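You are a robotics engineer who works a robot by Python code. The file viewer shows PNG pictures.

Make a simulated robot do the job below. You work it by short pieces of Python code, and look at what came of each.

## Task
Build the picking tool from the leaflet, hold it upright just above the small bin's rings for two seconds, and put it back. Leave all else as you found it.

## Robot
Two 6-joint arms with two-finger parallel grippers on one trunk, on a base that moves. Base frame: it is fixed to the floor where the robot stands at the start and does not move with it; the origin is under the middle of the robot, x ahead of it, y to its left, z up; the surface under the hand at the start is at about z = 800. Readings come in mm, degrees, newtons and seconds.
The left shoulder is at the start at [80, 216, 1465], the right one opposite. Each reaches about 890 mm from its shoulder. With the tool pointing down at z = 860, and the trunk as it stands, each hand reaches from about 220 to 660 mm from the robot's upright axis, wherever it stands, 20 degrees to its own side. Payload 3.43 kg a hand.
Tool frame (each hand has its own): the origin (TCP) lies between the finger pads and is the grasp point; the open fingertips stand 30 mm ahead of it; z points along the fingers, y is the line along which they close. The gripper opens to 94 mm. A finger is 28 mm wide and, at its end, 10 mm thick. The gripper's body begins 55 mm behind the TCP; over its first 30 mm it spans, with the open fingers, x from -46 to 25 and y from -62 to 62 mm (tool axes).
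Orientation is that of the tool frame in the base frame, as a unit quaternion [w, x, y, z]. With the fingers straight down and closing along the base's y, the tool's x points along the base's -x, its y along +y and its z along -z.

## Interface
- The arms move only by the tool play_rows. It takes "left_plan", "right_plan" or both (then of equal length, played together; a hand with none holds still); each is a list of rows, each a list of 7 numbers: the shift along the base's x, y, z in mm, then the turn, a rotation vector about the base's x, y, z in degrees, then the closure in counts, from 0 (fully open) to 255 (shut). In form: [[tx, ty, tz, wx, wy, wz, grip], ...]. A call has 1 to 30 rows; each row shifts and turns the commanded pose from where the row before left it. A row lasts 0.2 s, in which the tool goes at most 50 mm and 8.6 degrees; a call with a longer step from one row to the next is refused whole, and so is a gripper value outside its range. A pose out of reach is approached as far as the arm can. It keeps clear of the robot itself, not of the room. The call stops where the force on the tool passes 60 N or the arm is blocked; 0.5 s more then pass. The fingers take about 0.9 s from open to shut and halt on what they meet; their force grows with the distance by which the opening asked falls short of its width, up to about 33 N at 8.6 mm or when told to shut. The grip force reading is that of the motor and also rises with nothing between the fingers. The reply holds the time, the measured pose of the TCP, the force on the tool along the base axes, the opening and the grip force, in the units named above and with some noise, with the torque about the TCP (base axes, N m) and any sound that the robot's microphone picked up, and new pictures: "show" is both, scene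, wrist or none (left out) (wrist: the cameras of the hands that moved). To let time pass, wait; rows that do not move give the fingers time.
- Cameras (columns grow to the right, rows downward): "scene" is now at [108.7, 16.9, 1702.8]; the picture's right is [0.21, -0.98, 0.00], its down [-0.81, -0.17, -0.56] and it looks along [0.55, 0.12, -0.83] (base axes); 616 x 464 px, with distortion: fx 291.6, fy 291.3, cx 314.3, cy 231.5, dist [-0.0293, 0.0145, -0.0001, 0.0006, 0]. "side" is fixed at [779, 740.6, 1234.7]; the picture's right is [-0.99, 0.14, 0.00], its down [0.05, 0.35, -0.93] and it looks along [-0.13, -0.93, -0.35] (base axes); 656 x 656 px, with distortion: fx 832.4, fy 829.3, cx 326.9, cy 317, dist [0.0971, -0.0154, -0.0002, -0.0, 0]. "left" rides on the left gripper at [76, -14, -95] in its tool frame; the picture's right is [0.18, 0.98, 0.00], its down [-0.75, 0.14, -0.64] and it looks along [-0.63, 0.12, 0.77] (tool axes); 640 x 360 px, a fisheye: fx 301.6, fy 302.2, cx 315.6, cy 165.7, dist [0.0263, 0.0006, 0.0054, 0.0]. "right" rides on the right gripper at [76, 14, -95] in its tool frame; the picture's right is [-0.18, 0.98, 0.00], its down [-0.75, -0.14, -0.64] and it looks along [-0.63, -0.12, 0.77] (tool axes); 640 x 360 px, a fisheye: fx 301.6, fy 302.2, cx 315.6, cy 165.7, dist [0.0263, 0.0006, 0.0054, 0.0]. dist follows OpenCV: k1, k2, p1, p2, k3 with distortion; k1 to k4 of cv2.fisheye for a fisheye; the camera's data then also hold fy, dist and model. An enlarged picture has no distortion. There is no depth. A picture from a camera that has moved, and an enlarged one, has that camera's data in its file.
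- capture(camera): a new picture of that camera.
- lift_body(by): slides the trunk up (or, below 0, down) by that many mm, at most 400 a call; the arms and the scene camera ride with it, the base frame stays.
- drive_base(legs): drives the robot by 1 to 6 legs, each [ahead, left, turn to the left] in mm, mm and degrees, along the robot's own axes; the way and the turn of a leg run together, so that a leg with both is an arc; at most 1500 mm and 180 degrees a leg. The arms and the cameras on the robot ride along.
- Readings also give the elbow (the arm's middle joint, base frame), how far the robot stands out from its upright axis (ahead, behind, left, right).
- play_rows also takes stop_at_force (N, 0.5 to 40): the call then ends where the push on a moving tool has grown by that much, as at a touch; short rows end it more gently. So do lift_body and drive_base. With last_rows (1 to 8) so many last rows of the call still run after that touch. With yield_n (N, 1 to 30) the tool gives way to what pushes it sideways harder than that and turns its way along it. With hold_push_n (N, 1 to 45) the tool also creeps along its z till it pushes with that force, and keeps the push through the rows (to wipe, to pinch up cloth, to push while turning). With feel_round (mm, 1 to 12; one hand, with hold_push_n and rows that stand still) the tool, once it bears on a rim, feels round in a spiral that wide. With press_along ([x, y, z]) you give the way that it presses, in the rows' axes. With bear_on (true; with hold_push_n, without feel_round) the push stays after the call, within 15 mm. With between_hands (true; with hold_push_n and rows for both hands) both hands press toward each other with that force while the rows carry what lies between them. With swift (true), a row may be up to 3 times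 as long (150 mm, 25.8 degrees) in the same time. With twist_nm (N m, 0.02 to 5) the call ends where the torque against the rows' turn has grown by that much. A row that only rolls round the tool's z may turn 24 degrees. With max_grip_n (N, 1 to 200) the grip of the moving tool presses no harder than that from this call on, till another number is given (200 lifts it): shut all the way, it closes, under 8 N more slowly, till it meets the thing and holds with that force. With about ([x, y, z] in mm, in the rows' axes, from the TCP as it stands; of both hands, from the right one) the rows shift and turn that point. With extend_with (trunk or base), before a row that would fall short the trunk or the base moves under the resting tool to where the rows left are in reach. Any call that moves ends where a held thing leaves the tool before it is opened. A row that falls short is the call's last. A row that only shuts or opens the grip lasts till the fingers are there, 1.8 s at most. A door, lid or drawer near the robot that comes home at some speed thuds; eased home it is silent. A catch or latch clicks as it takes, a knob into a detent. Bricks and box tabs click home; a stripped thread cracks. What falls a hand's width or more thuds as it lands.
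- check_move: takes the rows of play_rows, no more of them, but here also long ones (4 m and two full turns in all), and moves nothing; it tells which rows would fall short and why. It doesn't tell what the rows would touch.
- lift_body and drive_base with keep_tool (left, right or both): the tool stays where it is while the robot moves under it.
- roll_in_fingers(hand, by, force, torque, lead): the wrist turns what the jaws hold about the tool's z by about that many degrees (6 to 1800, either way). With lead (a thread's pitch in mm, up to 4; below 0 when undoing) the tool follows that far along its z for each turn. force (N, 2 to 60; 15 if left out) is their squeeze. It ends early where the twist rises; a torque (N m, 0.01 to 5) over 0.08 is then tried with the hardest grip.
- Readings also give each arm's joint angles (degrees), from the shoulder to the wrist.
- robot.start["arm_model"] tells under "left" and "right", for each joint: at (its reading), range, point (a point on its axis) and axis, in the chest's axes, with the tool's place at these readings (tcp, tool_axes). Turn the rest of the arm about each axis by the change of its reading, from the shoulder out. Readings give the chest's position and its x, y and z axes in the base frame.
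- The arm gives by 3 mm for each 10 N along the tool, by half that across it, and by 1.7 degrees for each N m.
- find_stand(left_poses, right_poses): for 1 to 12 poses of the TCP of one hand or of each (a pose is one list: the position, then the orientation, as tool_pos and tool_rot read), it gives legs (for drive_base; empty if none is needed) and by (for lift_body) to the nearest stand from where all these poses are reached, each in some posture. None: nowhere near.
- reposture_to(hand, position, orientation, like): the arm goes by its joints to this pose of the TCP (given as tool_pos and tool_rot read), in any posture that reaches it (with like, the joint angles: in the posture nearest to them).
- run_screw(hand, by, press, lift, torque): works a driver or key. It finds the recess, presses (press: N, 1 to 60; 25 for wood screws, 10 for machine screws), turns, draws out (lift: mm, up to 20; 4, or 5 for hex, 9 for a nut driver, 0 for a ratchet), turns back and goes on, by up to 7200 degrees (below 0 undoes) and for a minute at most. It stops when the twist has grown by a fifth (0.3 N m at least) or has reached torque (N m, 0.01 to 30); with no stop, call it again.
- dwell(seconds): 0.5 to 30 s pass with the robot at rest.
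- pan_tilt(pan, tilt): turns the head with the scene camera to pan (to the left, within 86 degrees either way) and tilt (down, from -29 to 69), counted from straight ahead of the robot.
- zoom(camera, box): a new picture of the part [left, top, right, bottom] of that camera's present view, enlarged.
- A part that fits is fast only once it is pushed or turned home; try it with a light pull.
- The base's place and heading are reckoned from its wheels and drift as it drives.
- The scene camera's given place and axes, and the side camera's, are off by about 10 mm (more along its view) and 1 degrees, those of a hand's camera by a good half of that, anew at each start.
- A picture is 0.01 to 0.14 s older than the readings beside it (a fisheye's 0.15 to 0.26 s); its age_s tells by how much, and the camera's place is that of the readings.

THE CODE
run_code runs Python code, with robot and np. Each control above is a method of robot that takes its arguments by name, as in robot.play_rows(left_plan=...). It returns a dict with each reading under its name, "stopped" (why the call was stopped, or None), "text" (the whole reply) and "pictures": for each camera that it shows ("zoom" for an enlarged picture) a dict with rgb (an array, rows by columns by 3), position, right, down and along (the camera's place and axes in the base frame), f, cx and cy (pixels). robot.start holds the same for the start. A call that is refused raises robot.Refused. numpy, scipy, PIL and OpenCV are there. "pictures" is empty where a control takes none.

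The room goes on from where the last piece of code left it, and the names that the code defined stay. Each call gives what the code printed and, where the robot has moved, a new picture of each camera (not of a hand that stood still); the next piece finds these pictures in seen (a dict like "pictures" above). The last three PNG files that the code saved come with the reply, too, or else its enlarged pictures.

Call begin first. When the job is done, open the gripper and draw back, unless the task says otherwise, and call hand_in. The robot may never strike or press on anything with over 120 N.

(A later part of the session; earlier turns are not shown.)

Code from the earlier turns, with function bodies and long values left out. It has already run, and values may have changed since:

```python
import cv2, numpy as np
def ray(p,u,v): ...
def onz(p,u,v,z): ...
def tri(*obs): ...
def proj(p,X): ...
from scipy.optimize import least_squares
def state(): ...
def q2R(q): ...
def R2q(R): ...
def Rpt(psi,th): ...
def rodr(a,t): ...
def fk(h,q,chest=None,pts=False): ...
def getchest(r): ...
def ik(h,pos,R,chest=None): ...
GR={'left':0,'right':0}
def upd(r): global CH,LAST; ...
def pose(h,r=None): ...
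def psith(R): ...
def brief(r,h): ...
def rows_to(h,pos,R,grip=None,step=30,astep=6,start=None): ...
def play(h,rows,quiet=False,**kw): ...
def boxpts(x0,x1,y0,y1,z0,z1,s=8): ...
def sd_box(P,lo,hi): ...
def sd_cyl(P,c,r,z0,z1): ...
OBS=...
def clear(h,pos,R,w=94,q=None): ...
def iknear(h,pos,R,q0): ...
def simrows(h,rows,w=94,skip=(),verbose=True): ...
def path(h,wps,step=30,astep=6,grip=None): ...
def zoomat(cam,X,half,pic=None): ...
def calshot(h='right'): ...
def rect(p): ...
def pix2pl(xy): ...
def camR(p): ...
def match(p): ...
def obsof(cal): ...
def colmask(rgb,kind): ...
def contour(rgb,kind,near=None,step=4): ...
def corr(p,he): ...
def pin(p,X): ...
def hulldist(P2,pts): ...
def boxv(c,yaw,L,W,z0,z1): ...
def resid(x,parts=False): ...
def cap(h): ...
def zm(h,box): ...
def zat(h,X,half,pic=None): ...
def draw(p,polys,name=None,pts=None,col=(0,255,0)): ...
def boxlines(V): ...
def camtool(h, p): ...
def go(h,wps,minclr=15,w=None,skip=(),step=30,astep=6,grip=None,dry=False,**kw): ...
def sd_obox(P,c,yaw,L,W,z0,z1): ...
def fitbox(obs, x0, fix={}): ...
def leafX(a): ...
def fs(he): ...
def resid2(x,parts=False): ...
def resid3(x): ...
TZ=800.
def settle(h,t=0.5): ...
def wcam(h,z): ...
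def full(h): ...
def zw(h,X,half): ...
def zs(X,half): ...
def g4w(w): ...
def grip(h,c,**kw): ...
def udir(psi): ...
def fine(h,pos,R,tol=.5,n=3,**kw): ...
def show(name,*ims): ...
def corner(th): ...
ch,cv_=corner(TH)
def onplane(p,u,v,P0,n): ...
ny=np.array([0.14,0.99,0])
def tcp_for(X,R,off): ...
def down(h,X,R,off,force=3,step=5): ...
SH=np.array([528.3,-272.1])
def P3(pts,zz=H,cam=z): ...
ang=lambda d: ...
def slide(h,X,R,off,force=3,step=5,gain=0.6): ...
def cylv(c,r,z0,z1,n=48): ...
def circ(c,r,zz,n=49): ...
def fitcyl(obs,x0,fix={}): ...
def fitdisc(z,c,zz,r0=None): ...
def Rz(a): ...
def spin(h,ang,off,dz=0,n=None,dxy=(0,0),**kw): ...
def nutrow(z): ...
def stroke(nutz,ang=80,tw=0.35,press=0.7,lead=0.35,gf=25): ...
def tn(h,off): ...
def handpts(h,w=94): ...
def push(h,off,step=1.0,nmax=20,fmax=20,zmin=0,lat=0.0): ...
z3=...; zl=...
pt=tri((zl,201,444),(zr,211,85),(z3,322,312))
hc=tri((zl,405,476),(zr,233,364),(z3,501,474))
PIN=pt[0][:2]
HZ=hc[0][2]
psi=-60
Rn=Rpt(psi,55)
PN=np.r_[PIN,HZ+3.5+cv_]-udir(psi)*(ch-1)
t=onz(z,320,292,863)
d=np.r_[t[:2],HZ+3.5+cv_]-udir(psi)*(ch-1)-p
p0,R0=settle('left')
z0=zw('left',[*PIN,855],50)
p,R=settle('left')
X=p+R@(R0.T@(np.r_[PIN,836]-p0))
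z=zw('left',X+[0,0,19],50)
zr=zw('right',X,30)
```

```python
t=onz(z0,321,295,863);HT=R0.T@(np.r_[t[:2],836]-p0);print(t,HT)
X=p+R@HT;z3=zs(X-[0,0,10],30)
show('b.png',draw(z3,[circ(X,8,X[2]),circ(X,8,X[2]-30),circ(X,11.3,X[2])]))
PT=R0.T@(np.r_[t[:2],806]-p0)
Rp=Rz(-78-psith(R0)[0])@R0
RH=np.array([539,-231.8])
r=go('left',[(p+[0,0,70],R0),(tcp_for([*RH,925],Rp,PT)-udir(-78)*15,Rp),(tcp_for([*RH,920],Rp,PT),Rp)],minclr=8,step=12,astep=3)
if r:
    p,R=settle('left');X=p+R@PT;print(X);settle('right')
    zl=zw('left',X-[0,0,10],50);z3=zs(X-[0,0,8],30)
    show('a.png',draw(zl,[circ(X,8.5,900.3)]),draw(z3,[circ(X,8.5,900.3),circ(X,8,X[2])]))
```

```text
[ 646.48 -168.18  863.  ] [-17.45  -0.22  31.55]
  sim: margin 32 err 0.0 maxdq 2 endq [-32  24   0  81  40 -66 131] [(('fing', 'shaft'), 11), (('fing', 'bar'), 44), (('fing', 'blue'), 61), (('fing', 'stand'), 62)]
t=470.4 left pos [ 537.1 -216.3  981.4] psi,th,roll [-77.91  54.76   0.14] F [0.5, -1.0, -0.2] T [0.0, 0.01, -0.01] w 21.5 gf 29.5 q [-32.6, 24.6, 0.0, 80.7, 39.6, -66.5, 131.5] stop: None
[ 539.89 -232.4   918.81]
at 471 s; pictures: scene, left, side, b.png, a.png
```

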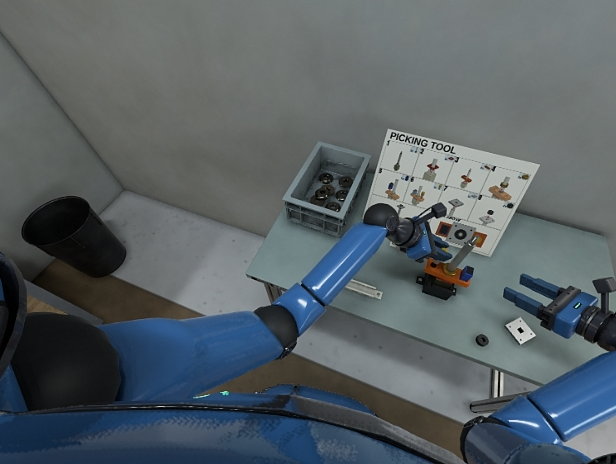

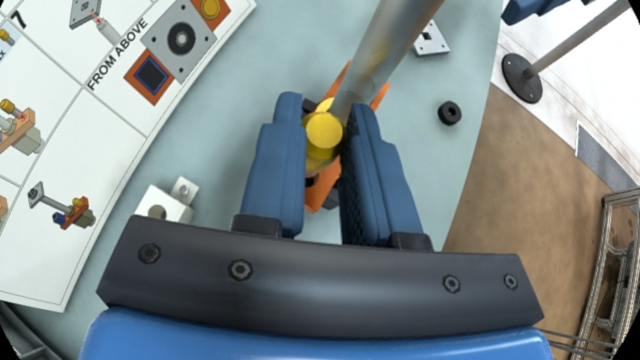

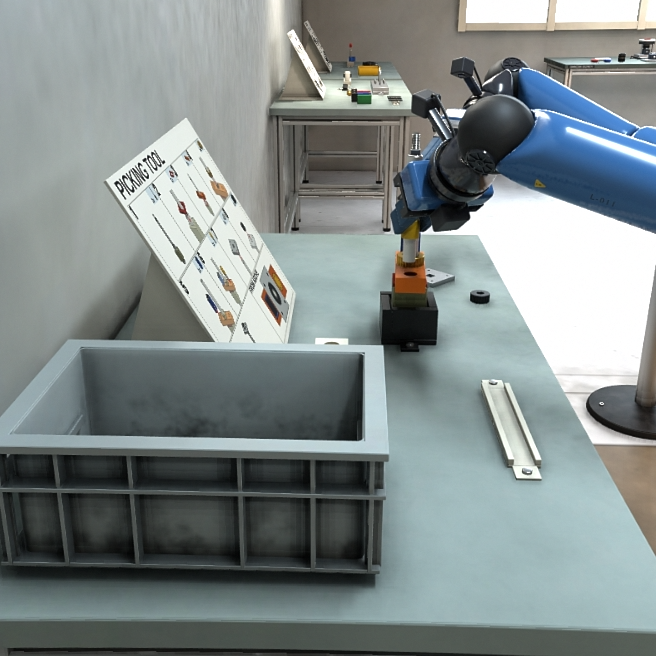

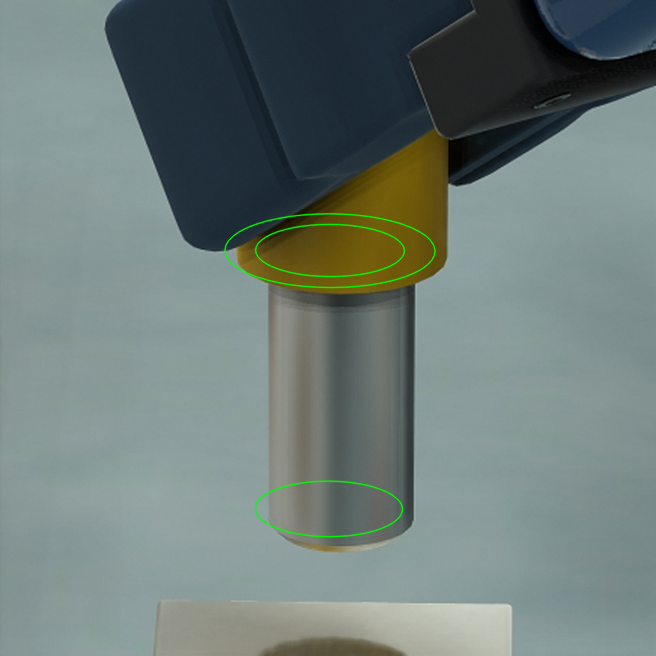

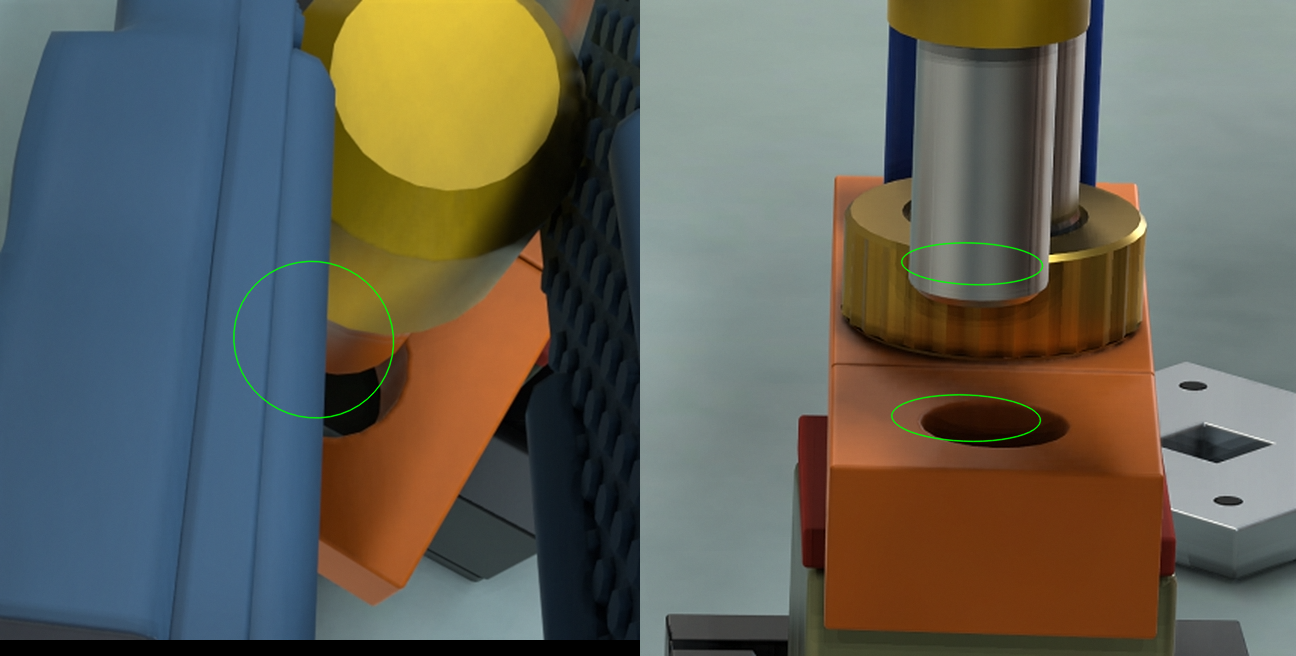

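```python
PT=PT+R0.T@np.array([0,0,-2.])
X=p+R@PT
arc=np.array([onz(zl,u,v,900.3)[:2] for u,v in[(409,340),(411,365),(401,398),(378,422),(350,434),(326,436)]])
hc=least_squares(lambda c:np.linalg.norm(arc-c,axis=1)-8.45,X[:2]).x;d=hc-X[:2];print(hc,X,d,d@np.array(z3['right'])[:2])
r=play('left',[[float(d[0])/4,float(d[1])/4,-13/4,0,0,0,255]]*4,stop_at_force=3)
p,R=settle('left');X=p+R@PT;print(X);settle('right')
zl=zw('left',X,35);z3=zs([*RH,905],22)
show('a.png',draw(zl,[circ(X,8.5,900.3)]),z3)
```

```text
[ 537.38 -231.18] [ 539.88 -232.39  916.81] [-2.51  1.21] 2.6477078718660447
t=472.6 left pos [ 533.8 -214.9  968. ] psi,th,roll [-78.1   54.63   0.3 ] F [-0.1, -0.3, -0.7] T [0.0, 0.0, -0.02] w 21.5 gf 30.3 q [-32.5, 23.8, 0.0, 79.5, 40.2, -65.0, 130.1] stop: None
[ 537.55 -230.86  903.79]
at 474 s; pictures: scene, left, side, a.png
```

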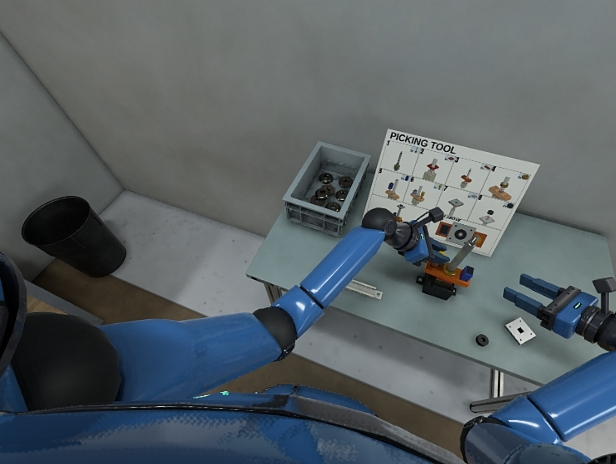

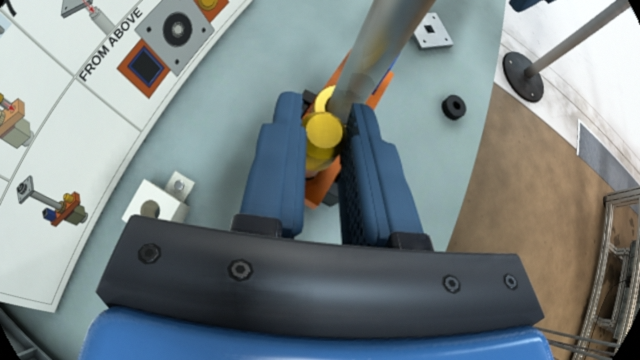

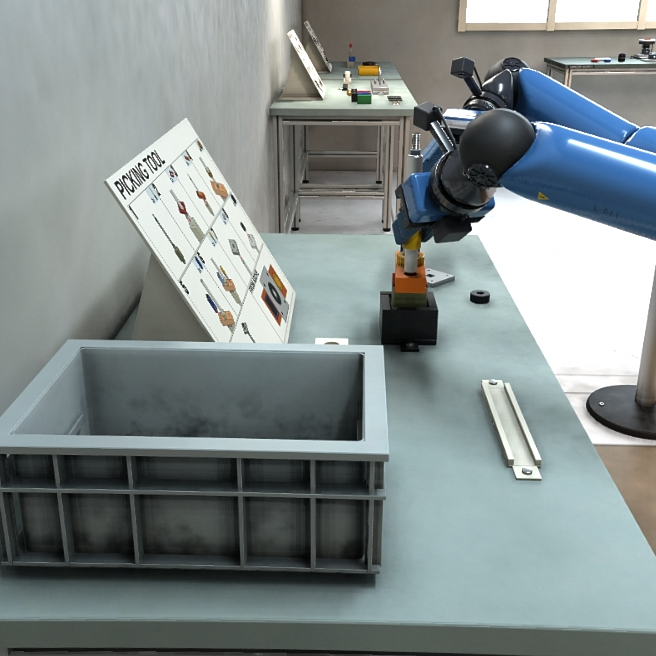

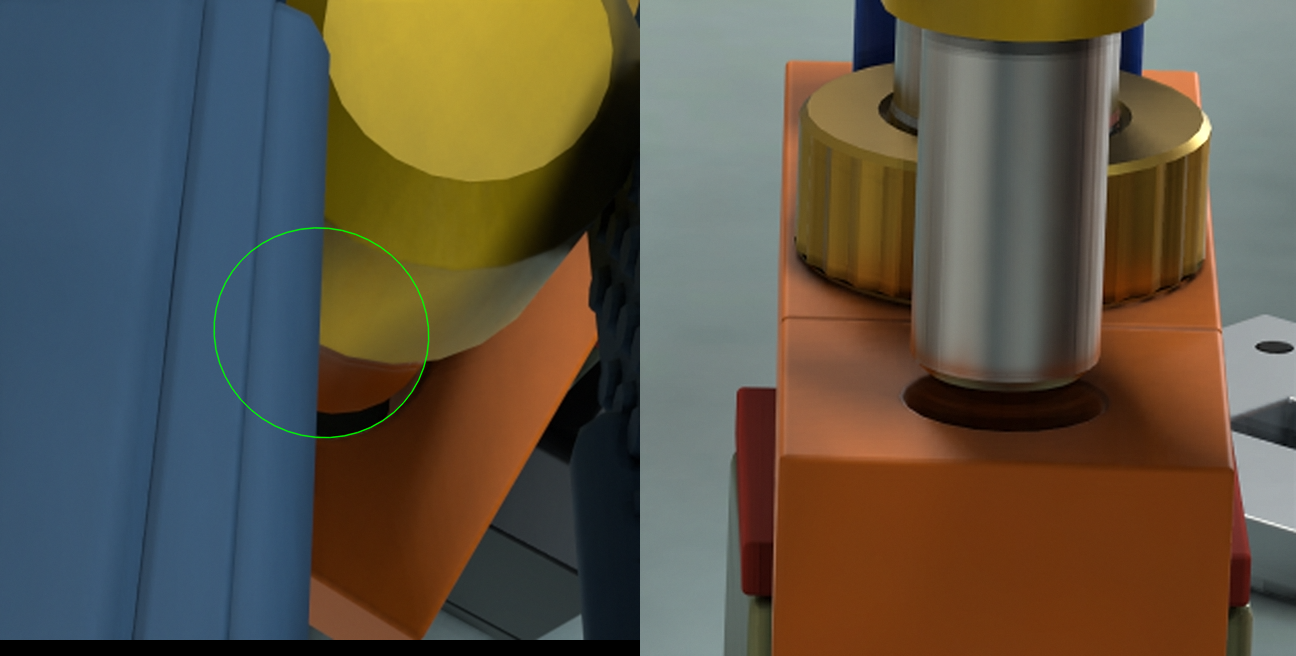

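```python
r=play('left',[[0,0,-1,0,0,0,255]]*12,stop_at_force=4)
p,R=pose('left');X=p+R@PT;print(X)
if X[2]<897:
    r=push('left',PT,step=1.5,nmax=24,fmax=18,zmin=866,lat=0.06)
p,R=settle('left');X=p+R@PT;print(X)
show('a.png',zs([*RH,900],30))
```

```text
t=476.2 left pos [ 534.3 -215.9  958.2] psi,th,roll [-78.06  54.92   0.26] F [0.1, -0.8, -0.1] T [-0.08, 0.02, -0.02] w 21.5 gf 30.4 q [-32.3, 23.6, 0.0, 77.9, 40.9, -63.7, 128.6] stop: None
[ 537.65 -231.22  893.79]
[ 537.07 -230.83  892.34] [-78.21  54.73   0.35] F [0.08 0.16 0.11] T [-0.05  0.03 -0.01] 21.5 []
[ 537.37 -229.9   889.96] [-78.17  54.81   0.28] F [-0.02 -0.36 -0.39] T [-0.03 -0.02  0.01] 21.5 []
[ 537.9  -229.55  888.27] [-78.24  54.85   0.25] F [ 0.11 -0.21 -0.55] T [0.11 0.07 0.  ] 21.5 []
[ 538.02 -230.    887.11] [-78.1   54.63   0.3 ] F [-0.36 -0.01 -0.23] T [0.01 0.05 0.01] 21.5 []
[ 537.72 -231.    885.81] [-78.1   54.63   0.3 ] F [-0.64  0.5  -0.73] T [-0.09  0.07  0.  ] 21.5 []
[ 538.12 -229.7   883.91] [-78.1   54.63   0.3 ] F [-0.79  0.52  0.  ] T [ 0.04 -0.    0.  ] 21.5 []
[ 538.59 -231.49  882.04] [-77.91  54.76   0.14] F [-0.1   0.11 -0.53] T [-0.01 -0.03  0.01] 21.5 []
[ 537.13 -230.32  881.17] [-78.02  54.86   0.18] F [-0.33 -0.11 -0.55] T [ 0.02  0.04 -0.05] 21.5 []
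[ 538.23 -230.22  879.37] [-78.02  54.86   0.18] F [ 0.23 -0.15  0.11] T [ 0.04 -0.01 -0.02] 21.5 []
[ 537.13 -229.32  878.97] [-78.02  54.86   0.18] F [ 0.94 -0.54  0.09] T [-0.02  0.    0.01] 21.5 []
[ 537.49 -230.02  877.92] [-77.95  54.68   0.2 ] F [-0.14 -0.12 -0.57] T [-0.06 -0.03 -0.01] 21.5 []
[ 537.55 -231.91  875.24] [-78.13  54.75   0.2 ] F [ 0.02 -0.17 -0.65] T [ 0.02 -0.05  0.02] 21.5 []
[ 537.25 -230.44  873.02] [-78.16  54.67   0.27] F [-0.28 -0.07 -0.29] T [-0.03 -0.04 -0.01] 21.5 []
[ 538.45 -231.44  871.92] [-78.16  54.67   0.27] F [-0.35  0.33 -0.23] T [-0.03 -0.02  0.  ] 21.5 []
[ 536.33 -230.25  870.45] [-78.05  54.78   0.25] F [-0.1   0.27 -0.66] T [ 0.02  0.01 -0.01] 21.5 []
[ 536.75 -230.58  869.86] [-78.1   54.83   0.14] F [0.58 0.02 2.02] T [-0.05  0.    0.01] 21.5 ['heard: snap']
[ 537.59 -231.62  869.24] [-78.13  55.11   0.24] F [-0.13 -0.77  4.  ] T [-0.09 -0.07  0.01] 21.5 []
[ 537.69 -231.72  869.24] [-78.13  55.11   0.24] F [-0.59  0.07  6.01] T [ 0.05  0.04 -0.01] 21.5 []
[ 537.87 -231.53  869.17] [-78.02  55.22   0.22] F [-0.94  0.87  8.84] T [ 0.05  0.1  -0.02] 21.5 []
[ 538.9  -229.31  869.28] [-77.95  55.6    0.11] F [-0.02  1.01 12.03] T [-0.13  0.08 -0.02] 21.4 []
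[ 538.9  -229.01  869.18] [-77.95  55.6    0.11] F [-0.4   2.08 14.88] T [-0.12  0.18 -0.05] 21.4 []
[ 538.9  -229.01  869.13] [-77.88  55.77   0.17] F [-0.57  1.65 17.55] T [-0.04  0.18  0.01] 21.4 []
[ 539.   -229.11  869.13] [-77.88  55.77   0.17] F [-1.22  2.24 19.05] T [-0.12  0.31 -0.02] 21.4 []
[ 538.72 -230.13  869.27]
at 497 s; pictures: scene, left, side, a.png
```

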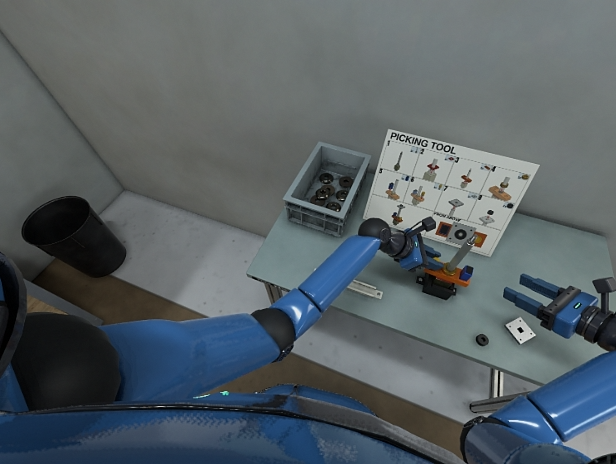

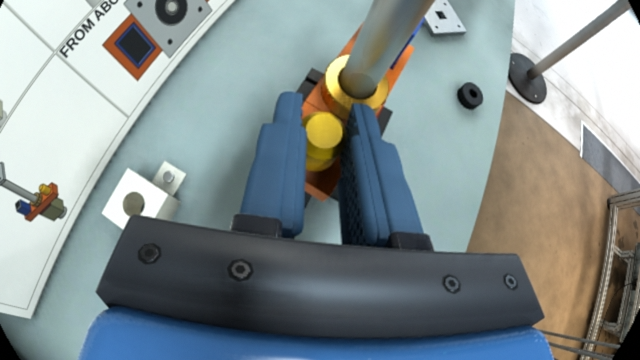

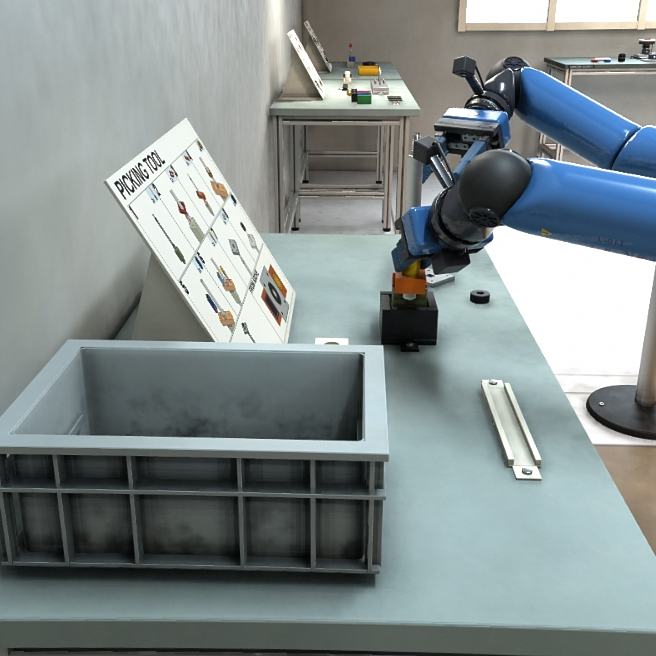

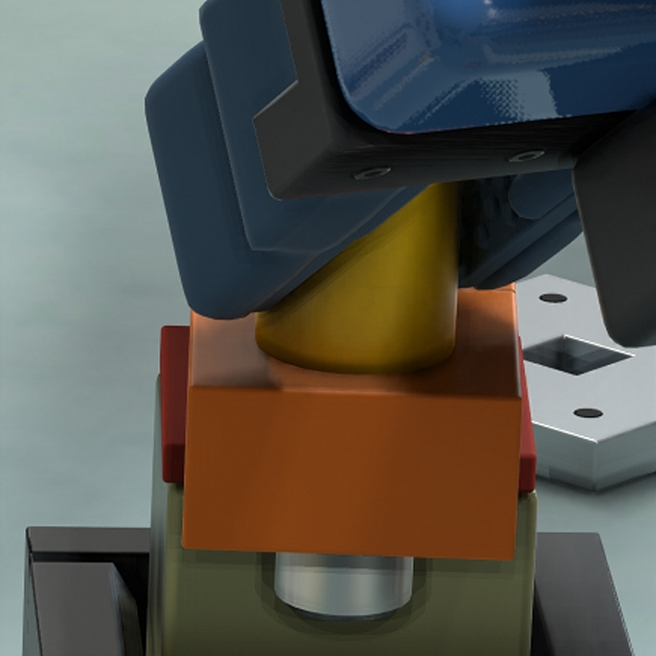

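```python
for i in range(12):
    r=play('left',[[0,0,1.2,0,0,0,255]]+[[0,0,0,0,0,0,255]]*3,quiet=True);p,R=pose('left');F=r['left_mean force'];print(p+R@PT,F)
    if F[2]<-2: break
r=play('left',[[0,0,-.7,0,0,0,255]],quiet=True)
r=grip('left',g4w(36))
p,R=pose('left')
r=play('left',rows_to('left',p-udir(-78)*45+[0,0,35],R,step=10))
OBS['pin']=lambda P:sd_cyl(P,np.array([537.5,-231]),12,868,928)
settle('right');settle('left')
show('a.png',zw('right',[*SH,905],50),zw('left',[*RH,905],60),zs([*RH,900],35))
```

```text
[ 539.01 -229.1   869.09] [-0.9, 2.5, 17.83]
[ 539.1  -229.11  869.13] [-0.34, 1.21, 15.42]
[ 539.1  -229.11  869.13] [0.14, 0.65, 13.88]
[ 538.77 -229.23  869.17] [0.22, 0.29, 10.49]
[ 539.09 -229.42  869.24] [-0.71, 0.12, 8.76]
[ 537.99 -229.62  869.49] [-1.01, -0.34, 7.34]
[ 537.98 -229.76  869.55] [-0.78, -0.03, 5.62]
[ 538.53 -230.63  870.32] [-0.78, -0.53, 3.9]
[ 538.33 -230.43  870.32] [-0.11, -1.56, 2.57]
[ 538.31 -230.4   870.12] [1.49, -2.12, 1.03]
[ 538.28 -230.39  870.19] [1.38, -2.69, -1.74]
[ 538.47 -230.4   870.27] [0.77, -2.83, -3.41]
t=510.1 left pos [ 535.2 -215.1  934.2] psi,th,roll [-77.66  54.86   0.19] F [0.6, 0.2, 0.2] T [-0.01, -0.02, 0.0] w 36.2 gf 0.0 q [-32.5, 23.3, 0.0, 74.1, 42.1, -60.3, 125.8] stop: None
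t=511.7 left pos [ 526.1 -170.6  970.8] psi,th,roll [-77.66  54.86   0.19] F [0.0, 0.1, 0.2] T [0.01, 0.01, 0.01] w 36.2 gf 0.0 q [-28.4, 18.8, 0.0, 87.7, 41.5, -69.7, 129.2] stop: None
at 513 s; pictures: scene, left, side, a.png
```

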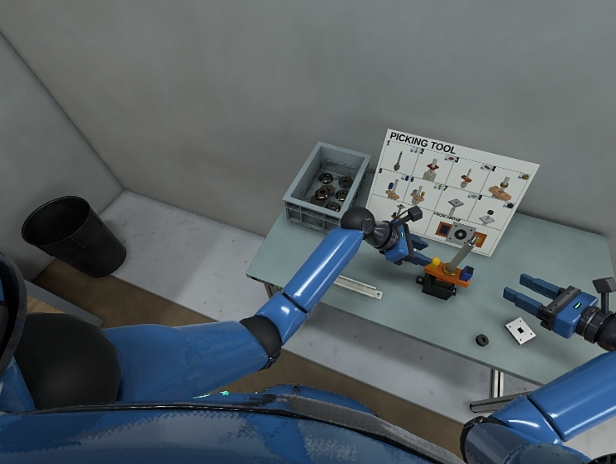

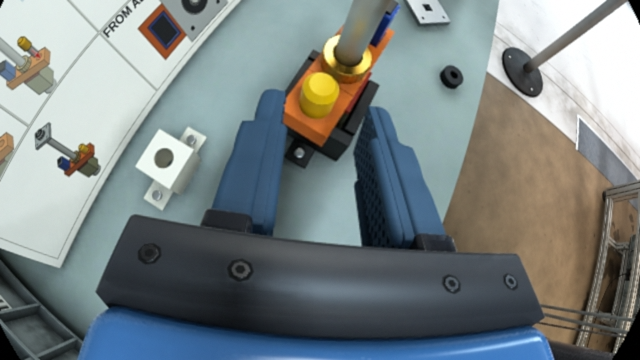

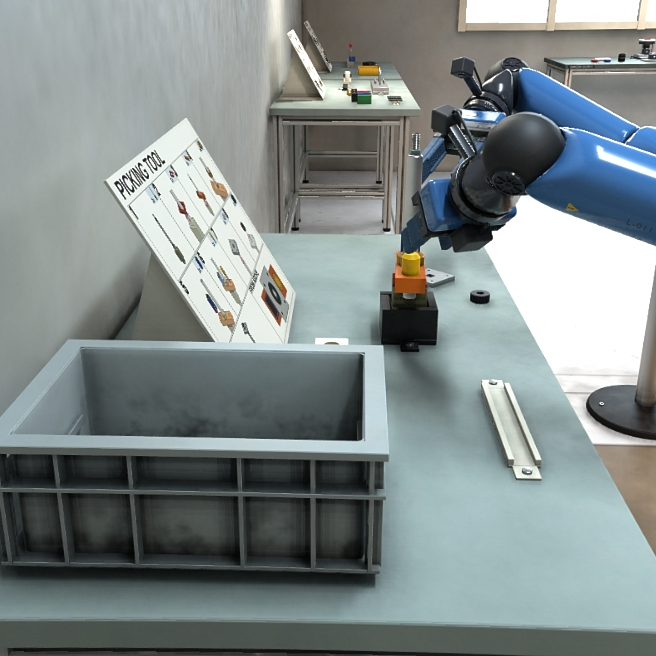

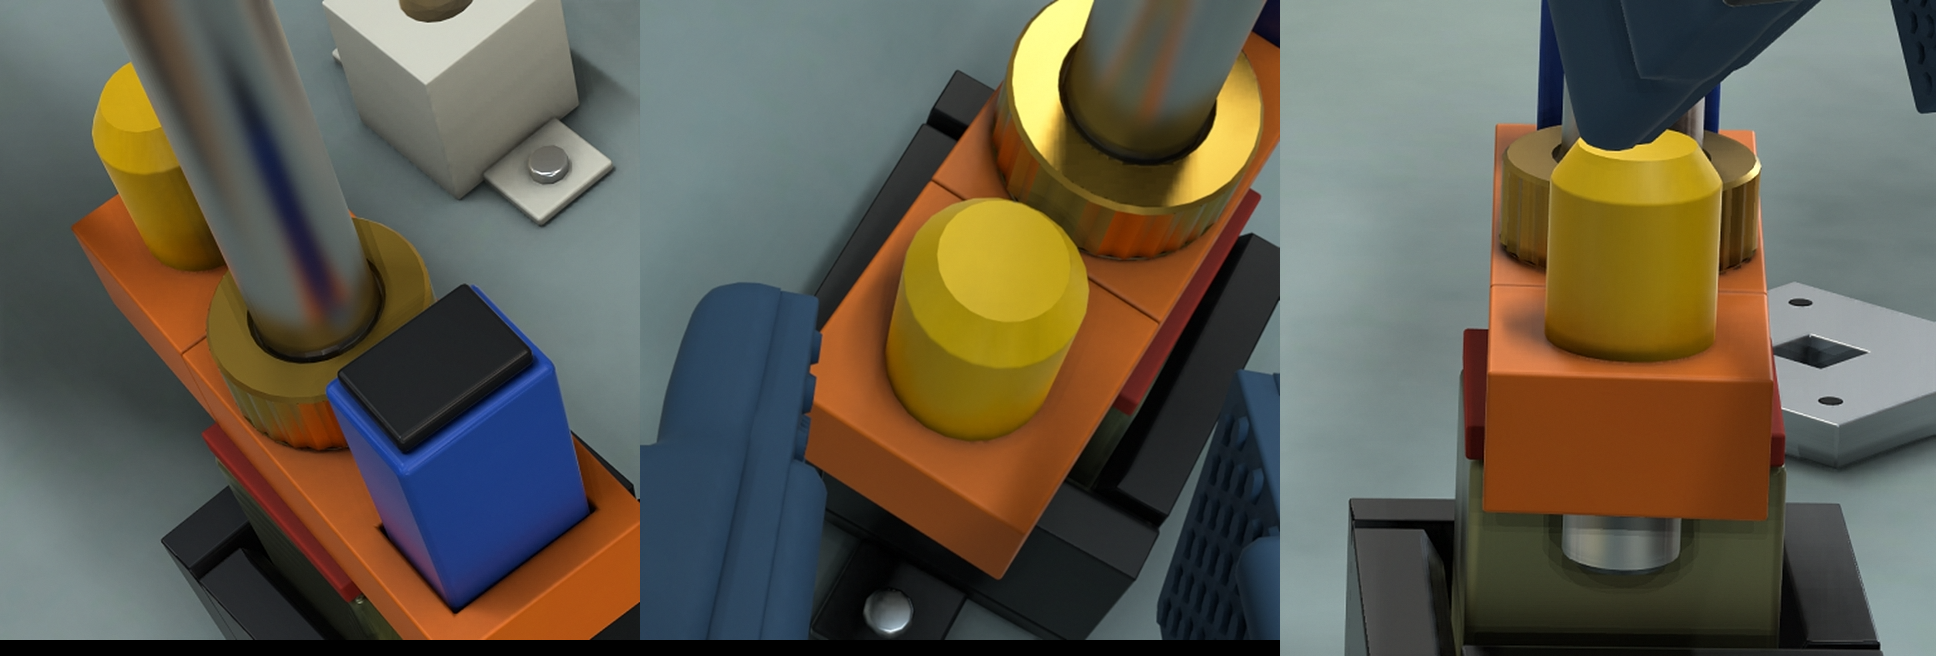

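```python
grip('left',0)
r=go('left',[([470,-150,950],Rpt(-66,78))],minclr=20)
if r:
    r=upd(robot.lift_body(by=125));brief(r,'left');brief(r,'right');print(r['trunk travel left (down, up)'])
    grip('right',g4w(84))
    r=go('right',[([425,-500,900],Rpt(40,55))],minclr=20)
    p,R=settle('right');z=zw('right',[440,-493,808],70)
    show('a.png',z)
```

```text
t=513.9 left pos [ 525.7 -171.   971.1] psi,th,roll [-77.66  54.86   0.19] F [0.4, 0.2, 0.3] T [0.02, -0.01, 0.0] w 93.8 gf 0.0 q [-28.4, 18.8, 0.0, 87.7, 41.4, -69.8, 129.3] stop: None
  sim: margin 44 err 0.0 maxdq 7 endq [-31   0   0  95  64 -39 113] [(('fing', 'pin'), 52), (('fing', 'bar'), 61), (('fing', 'shaft'), 70), (('fing', 'stand'), 89)]
t=515.3 left pos [ 469.1 -149.4  949.6] psi,th,roll [-66.4  78.   -0.1] F [0.7, -0.9, -0.6] T [0.0, -0.01, 0.05] w 93.8 gf 0.1 q [-30.5, 0.3, 0.0, 94.2, 64.8, -39.3, 112.7] stop: None
t=517.4 left pos [ 471.1 -151.7 1072.8] psi,th,roll [-66.39  77.87  -0.02] F [-0.3, 0.1, 0.3] T [-0.01, -0.01, -0.03] w 93.8 gf 0.0 q [-30.5, 0.5, 0.0, 94.2, 64.6, -39.5, 113.0] stop: None
t=517.4 right pos [ 453.  -401.  1125.2] psi,th,roll [45.45 61.89 -0.06] F [0.0, 0.5, -0.3] T [-0.01, -0.02, -0.02] w 50.6 gf 0.1 q [52.0, 8.5, 0.0, 103.7, 65.8, -106.5, 106.7] stop: None
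[-823.0, 17.0]
t=518.3 right pos [ 452.3 -399.4 1126.4] psi,th,roll [45.45 61.89 -0.06] F [1.1, 0.2, -0.4] T [-0.02, -0.02, 0.0] w 84.2 gf 0.0 q [51.9, 8.4, 0.0, 103.9, 65.8, -106.4, 106.9] stop: None
  sim: margin 10 err 0.0 maxdq 10 endq [ 61  21   0  48  54 -87  67] [(('fing', 'plate'), 62), (('fing', 'table'), 71), (('fing', 'bnut'), 72), (('body', 'table'), 95)]
t=520.7 right pos [ 422.7 -500.6  898.7] psi,th,roll [39.85 55.41  0.33] F [0.5, -0.5, 0.2] T [-0.01, 0.0, 0.01] w 84.2 gf 0.1 q [61.5, 20.8, 0.0, 48.3, 53.9, -86.9, 66.3] stop: None
at 521 s; pictures: scene, right, left, side, a.png
```

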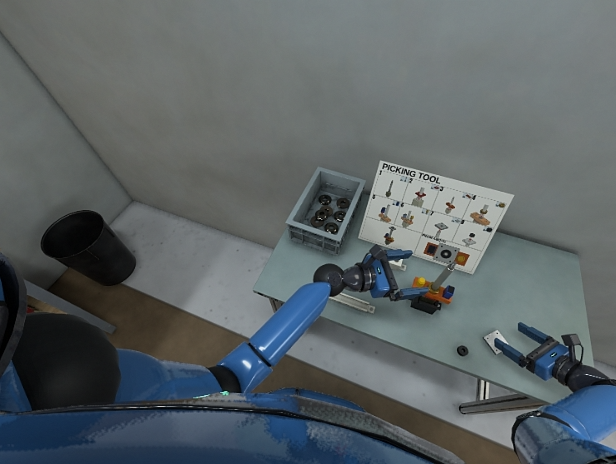

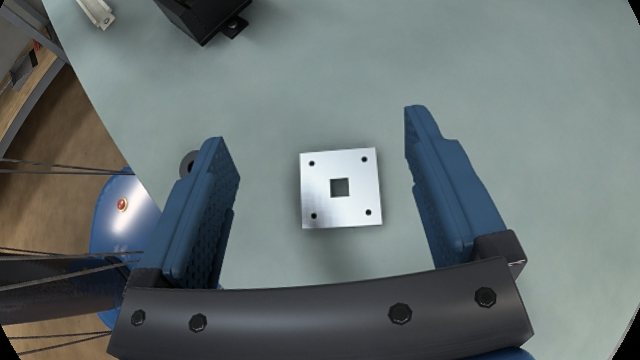

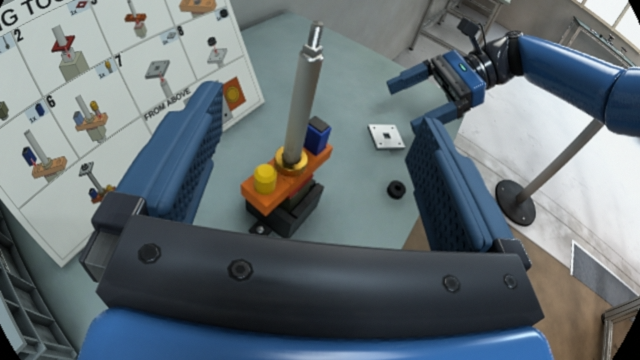

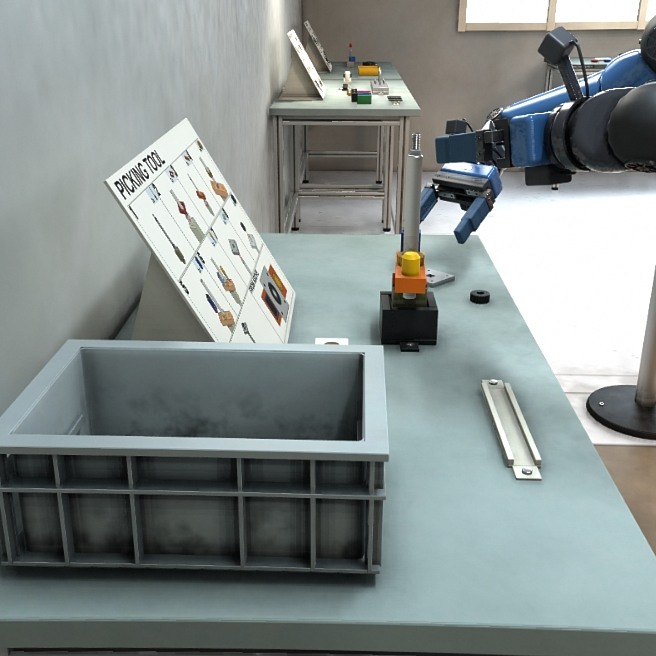

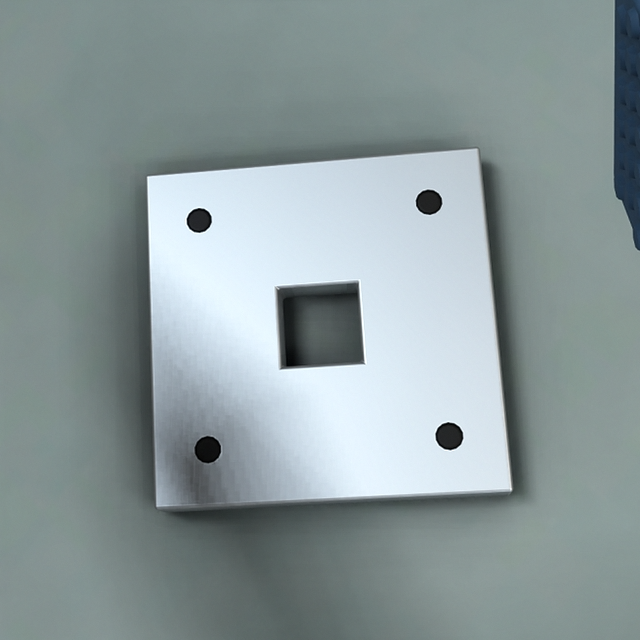

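```python
O=np.array([onz(z,u,v,808) for u,v in[(147,176),(479,148),(511,490),(156,507)]]);I=np.array([onz(z,u,v,808) for u,v in[(276,287),(360,280),(365,364),(281,369)]])
print(np.linalg.norm(O-np.roll(O,1,0),axis=1),np.linalg.norm(I-np.roll(I,1,0),axis=1),O.mean(0),I.mean(0))
pyaw=np.mean([ang(O[0]-O[3]),ang(O[1]-O[2]),ang(O[1]-O[0])+90,ang(O[2]-O[3])+90]);print(pyaw,ang(I[0]-I[3]),ang(I[1]-I[0])+90)
PC=O.mean(0)[:2]
settle('left');zl=zw('left',[*SH,1050],25);z3=zs([*SH,1050],22)
show('b.png',zl,z3)
psi=pyaw;Rq=Rpt(psi,55);PQ=np.r_[PC,TZ+cv_+1]-udir(psi)*(ch-1)
r=go('right',[(PQ+[0,0,8],Rq)],minclr=0,skip=('plate',),step=10)
if r:
    p,R=settle('right');z=zw('right',[*PC,808],90);print(p-PQ,psith(R))
    show('a.png',draw(z,boxlines(boxv(PC,pyaw,56,56,800,808))))
```

```text
[54.7  55.09 54.8  54.78] [13.42 13.58 13.63 13.33] [ 439.49 -494.48  808.  ] [ 439.51 -494.55  808.  ]
35.911661008984225 36.4507651507181 36.658877200590645
  sim: margin 10 err 6.0 maxdq 12 endq [ 61  34   0  12  59 -70  49] [(('fing', 'table'), 9), (('body', 'table'), 37), (('fing', 'bnut'), 47), (('back', 'table'), 72)]
check: right hand would fall short: row 1 (row 1: the arm is stretched; short by 13.0 mm and 1.0 degrees; the last pose is in reach with the trunk moved by -100.0 mm; with extend_with the robot looks for a place from which the rows are in reach)
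NOT MOVED
at 522 s; pictures: scene, side, b.png
```

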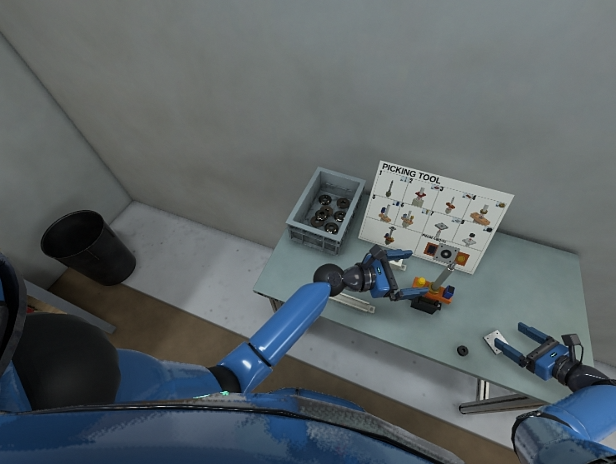

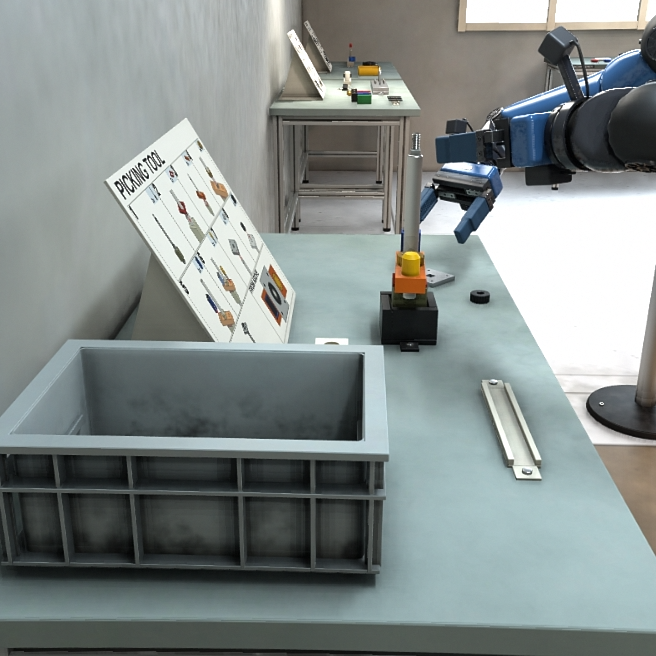

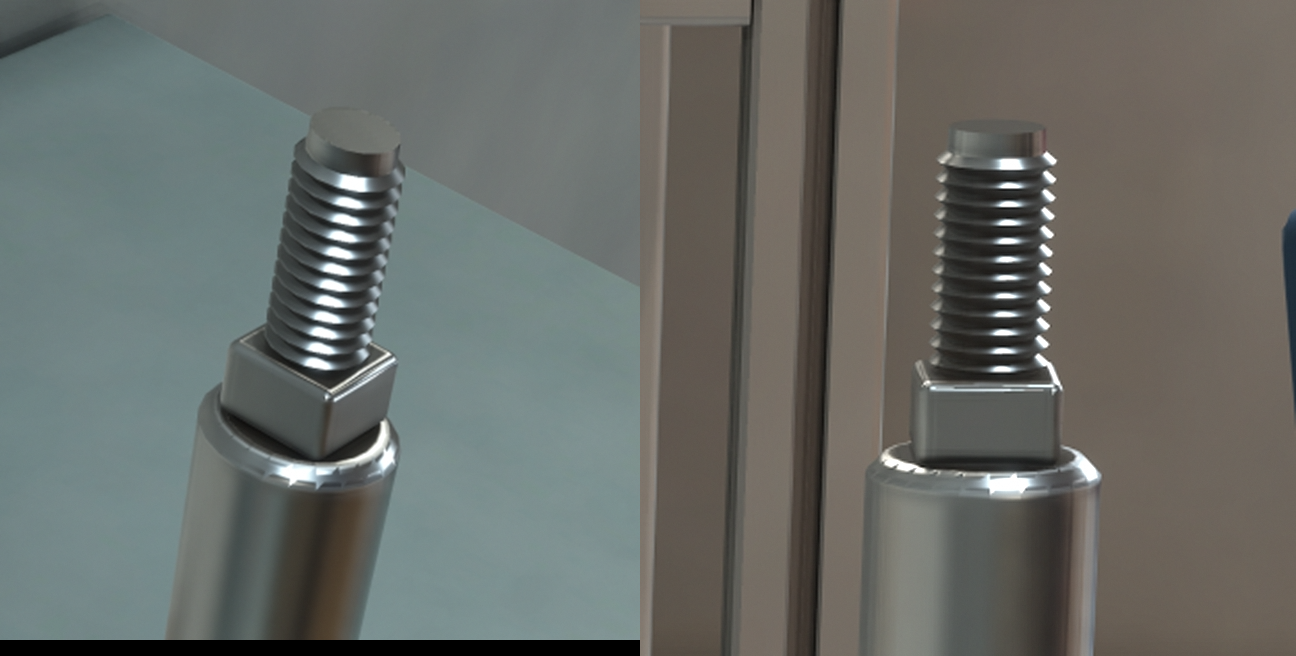

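```python
tp=tri((zl,354,129),(z3,999-640,129));print('tip',tp)
zq=tp[0][2]-20.2
e=np.array([onz(zl,u,v,zq) for u,v in[(233,343),(330,397),(395,358)]]);print(e,ang(e[0]-e[1]),ang(e[1]-e[2])-90,np.linalg.norm(e[0]-e[1]),np.linalg.norm(e[1]-e[2]),(e[0]+e[2])/2)
play('right',[[0,0,10,0,0,0,GR['right']]],quiet=True)
r=upd(robot.lift_body(by=-50));brief(r,'right')
r=go('right',[(PQ+[0,0,8],Rq)],minclr=0,skip=('plate',),step=6)
if r:
    p,R=settle('right');z=zw('right',[*PC,808],90);print(p-PQ,psith(R))
    show('a.png',draw(z,boxlines(boxv(PC,pyaw,55,55,800,808))))
```

```text
tip (array([ 528.05, -270.53, 1068.52]), array([1.04, 1.04]))
[[ 535.28 -267.88 1048.32]
 [ 524.38 -266.05 1048.32]
 [ 522.52 -276.39 1048.32]] -9.543007117441315 -10.167215747266397 11.057309813768306 10.500403689476988 [ 528.9  -272.14 1048.32]
t=523.5 right pos [ 424.  -500.7  859.4] psi,th,roll [39.86 55.31  0.3 ] F [-0.3, -0.7, -0.2] T [0.0, -0.01, 0.0] w 84.2 gf 0.0 q [61.4, 20.0, 0.0, 50.9, 53.8, -87.8, 67.8] stop: None
  sim: margin 29 err 0.0 maxdq 2 endq [ 61  21   0  45  55 -82  66] [(('fing', 'table'), 9), (('body', 'table'), 37), (('fing', 'bnut'), 46), (('back', 'table'), 72)]
t=524.7 right pos [ 425.7 -504.3  836.7] psi,th,roll [36.05 55.01 -0.14] F [0.5, 0.1, 0.3] T [0.0, 0.02, -0.03] w 84.2 gf 0.0 q [61.5, 21.3, 0.0, 44.5, 55.1, -82.0, 66.0] stop: None
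[-0.7  -1.16  6.97] [35.98 54.97 -0.18]
at 525 s; pictures: scene, right, left, side, a.png
```

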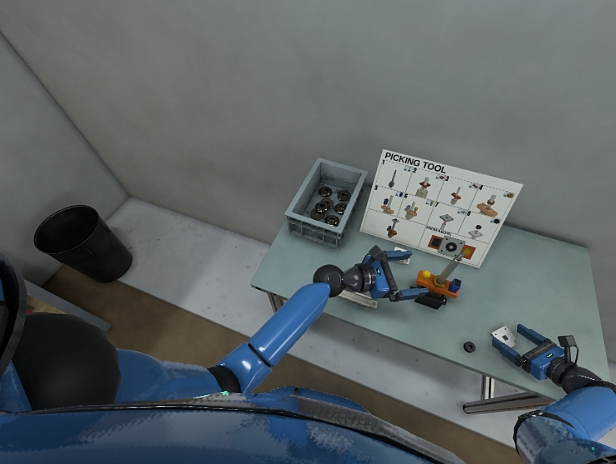

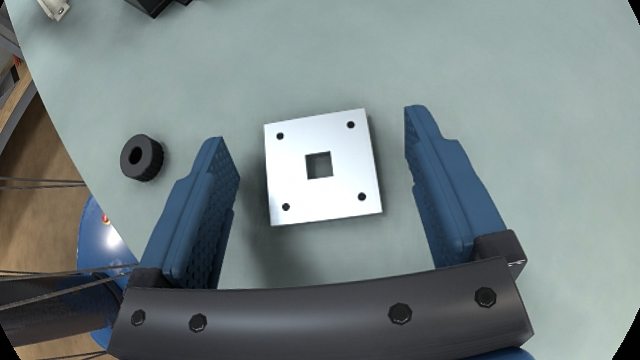

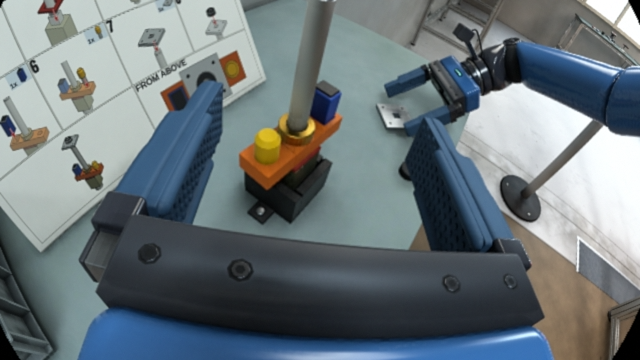

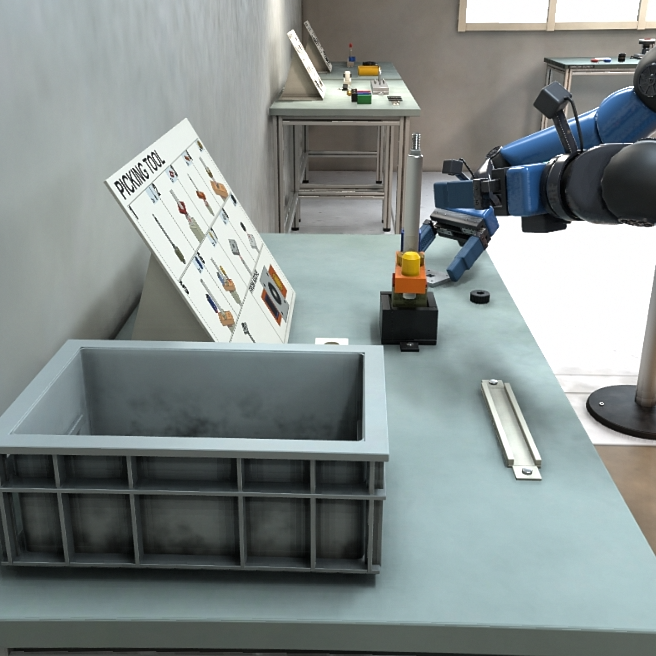

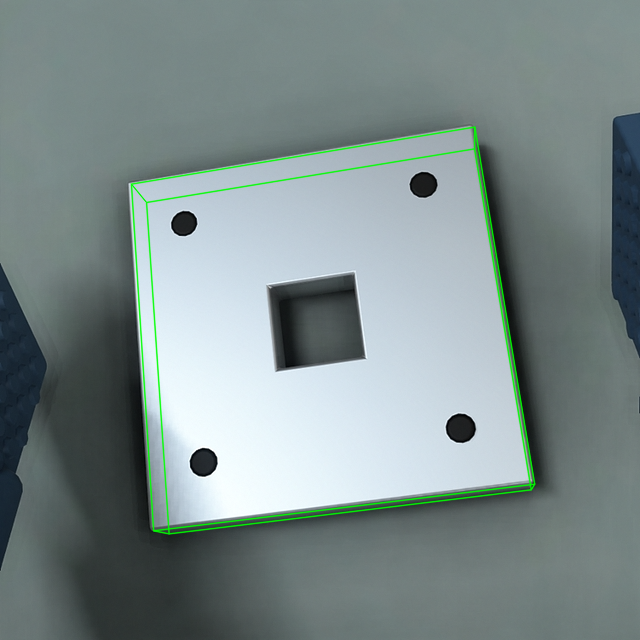

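```python
r=play('right',[[.1,.15,-1,0,0,0,GR['right']]]*8,stop_at_force=2.5)
r=play('right',[[0,0,.4,0,0,0,GR['right']]],quiet=True)
r=grip('right',255,max_grip_n=25)
p0,R0=settle('right');z0=zw('right',[*PC,808],90)
r=play('right',[[0,0,2,0,0,0,255]]*2+[[0,0,8,0,0,0,255]]*5)
p,R=settle('right');z=zw('right',p+R@(R0.T@(np.r_[PC,808]-p0)),90)
show('a.png',z0,z)
```

```text
t=527.1 right pos [ 426.6 -501.1  829.7] psi,th,roll [36.05 55.01 -0.14] F [-0.3, -0.4, 0.1] T [0.0, 0.01, 0.03] w 84.2 gf 0.1 q [61.2, 22.1, 0.0, 41.6, 55.5, -80.7, 64.4] stop: None
t=529.5 right pos [ 427.3 -503.4  830.5] psi,th,roll [35.97 54.93 -0.22] F [0.1, -0.4, 0.2] T [0.0, -0.01, -0.02] w 55.0 gf 21.8 q [61.3, 22.1, 0.0, 41.9, 55.3, -80.9, 64.7] stop: None
t=531.8 right pos [ 428.7 -502.1  874.1] psi,th,roll [35.8  55.01 -0.15] F [0.6, 0.2, -0.3] T [-0.01, -0.01, 0.01] w 55.0 gf 21.9 q [61.1, 16.9, 0.0, 58.7, 54.4, -87.4, 74.4] stop: None
at 532 s; pictures: scene, right, side, a.png
```

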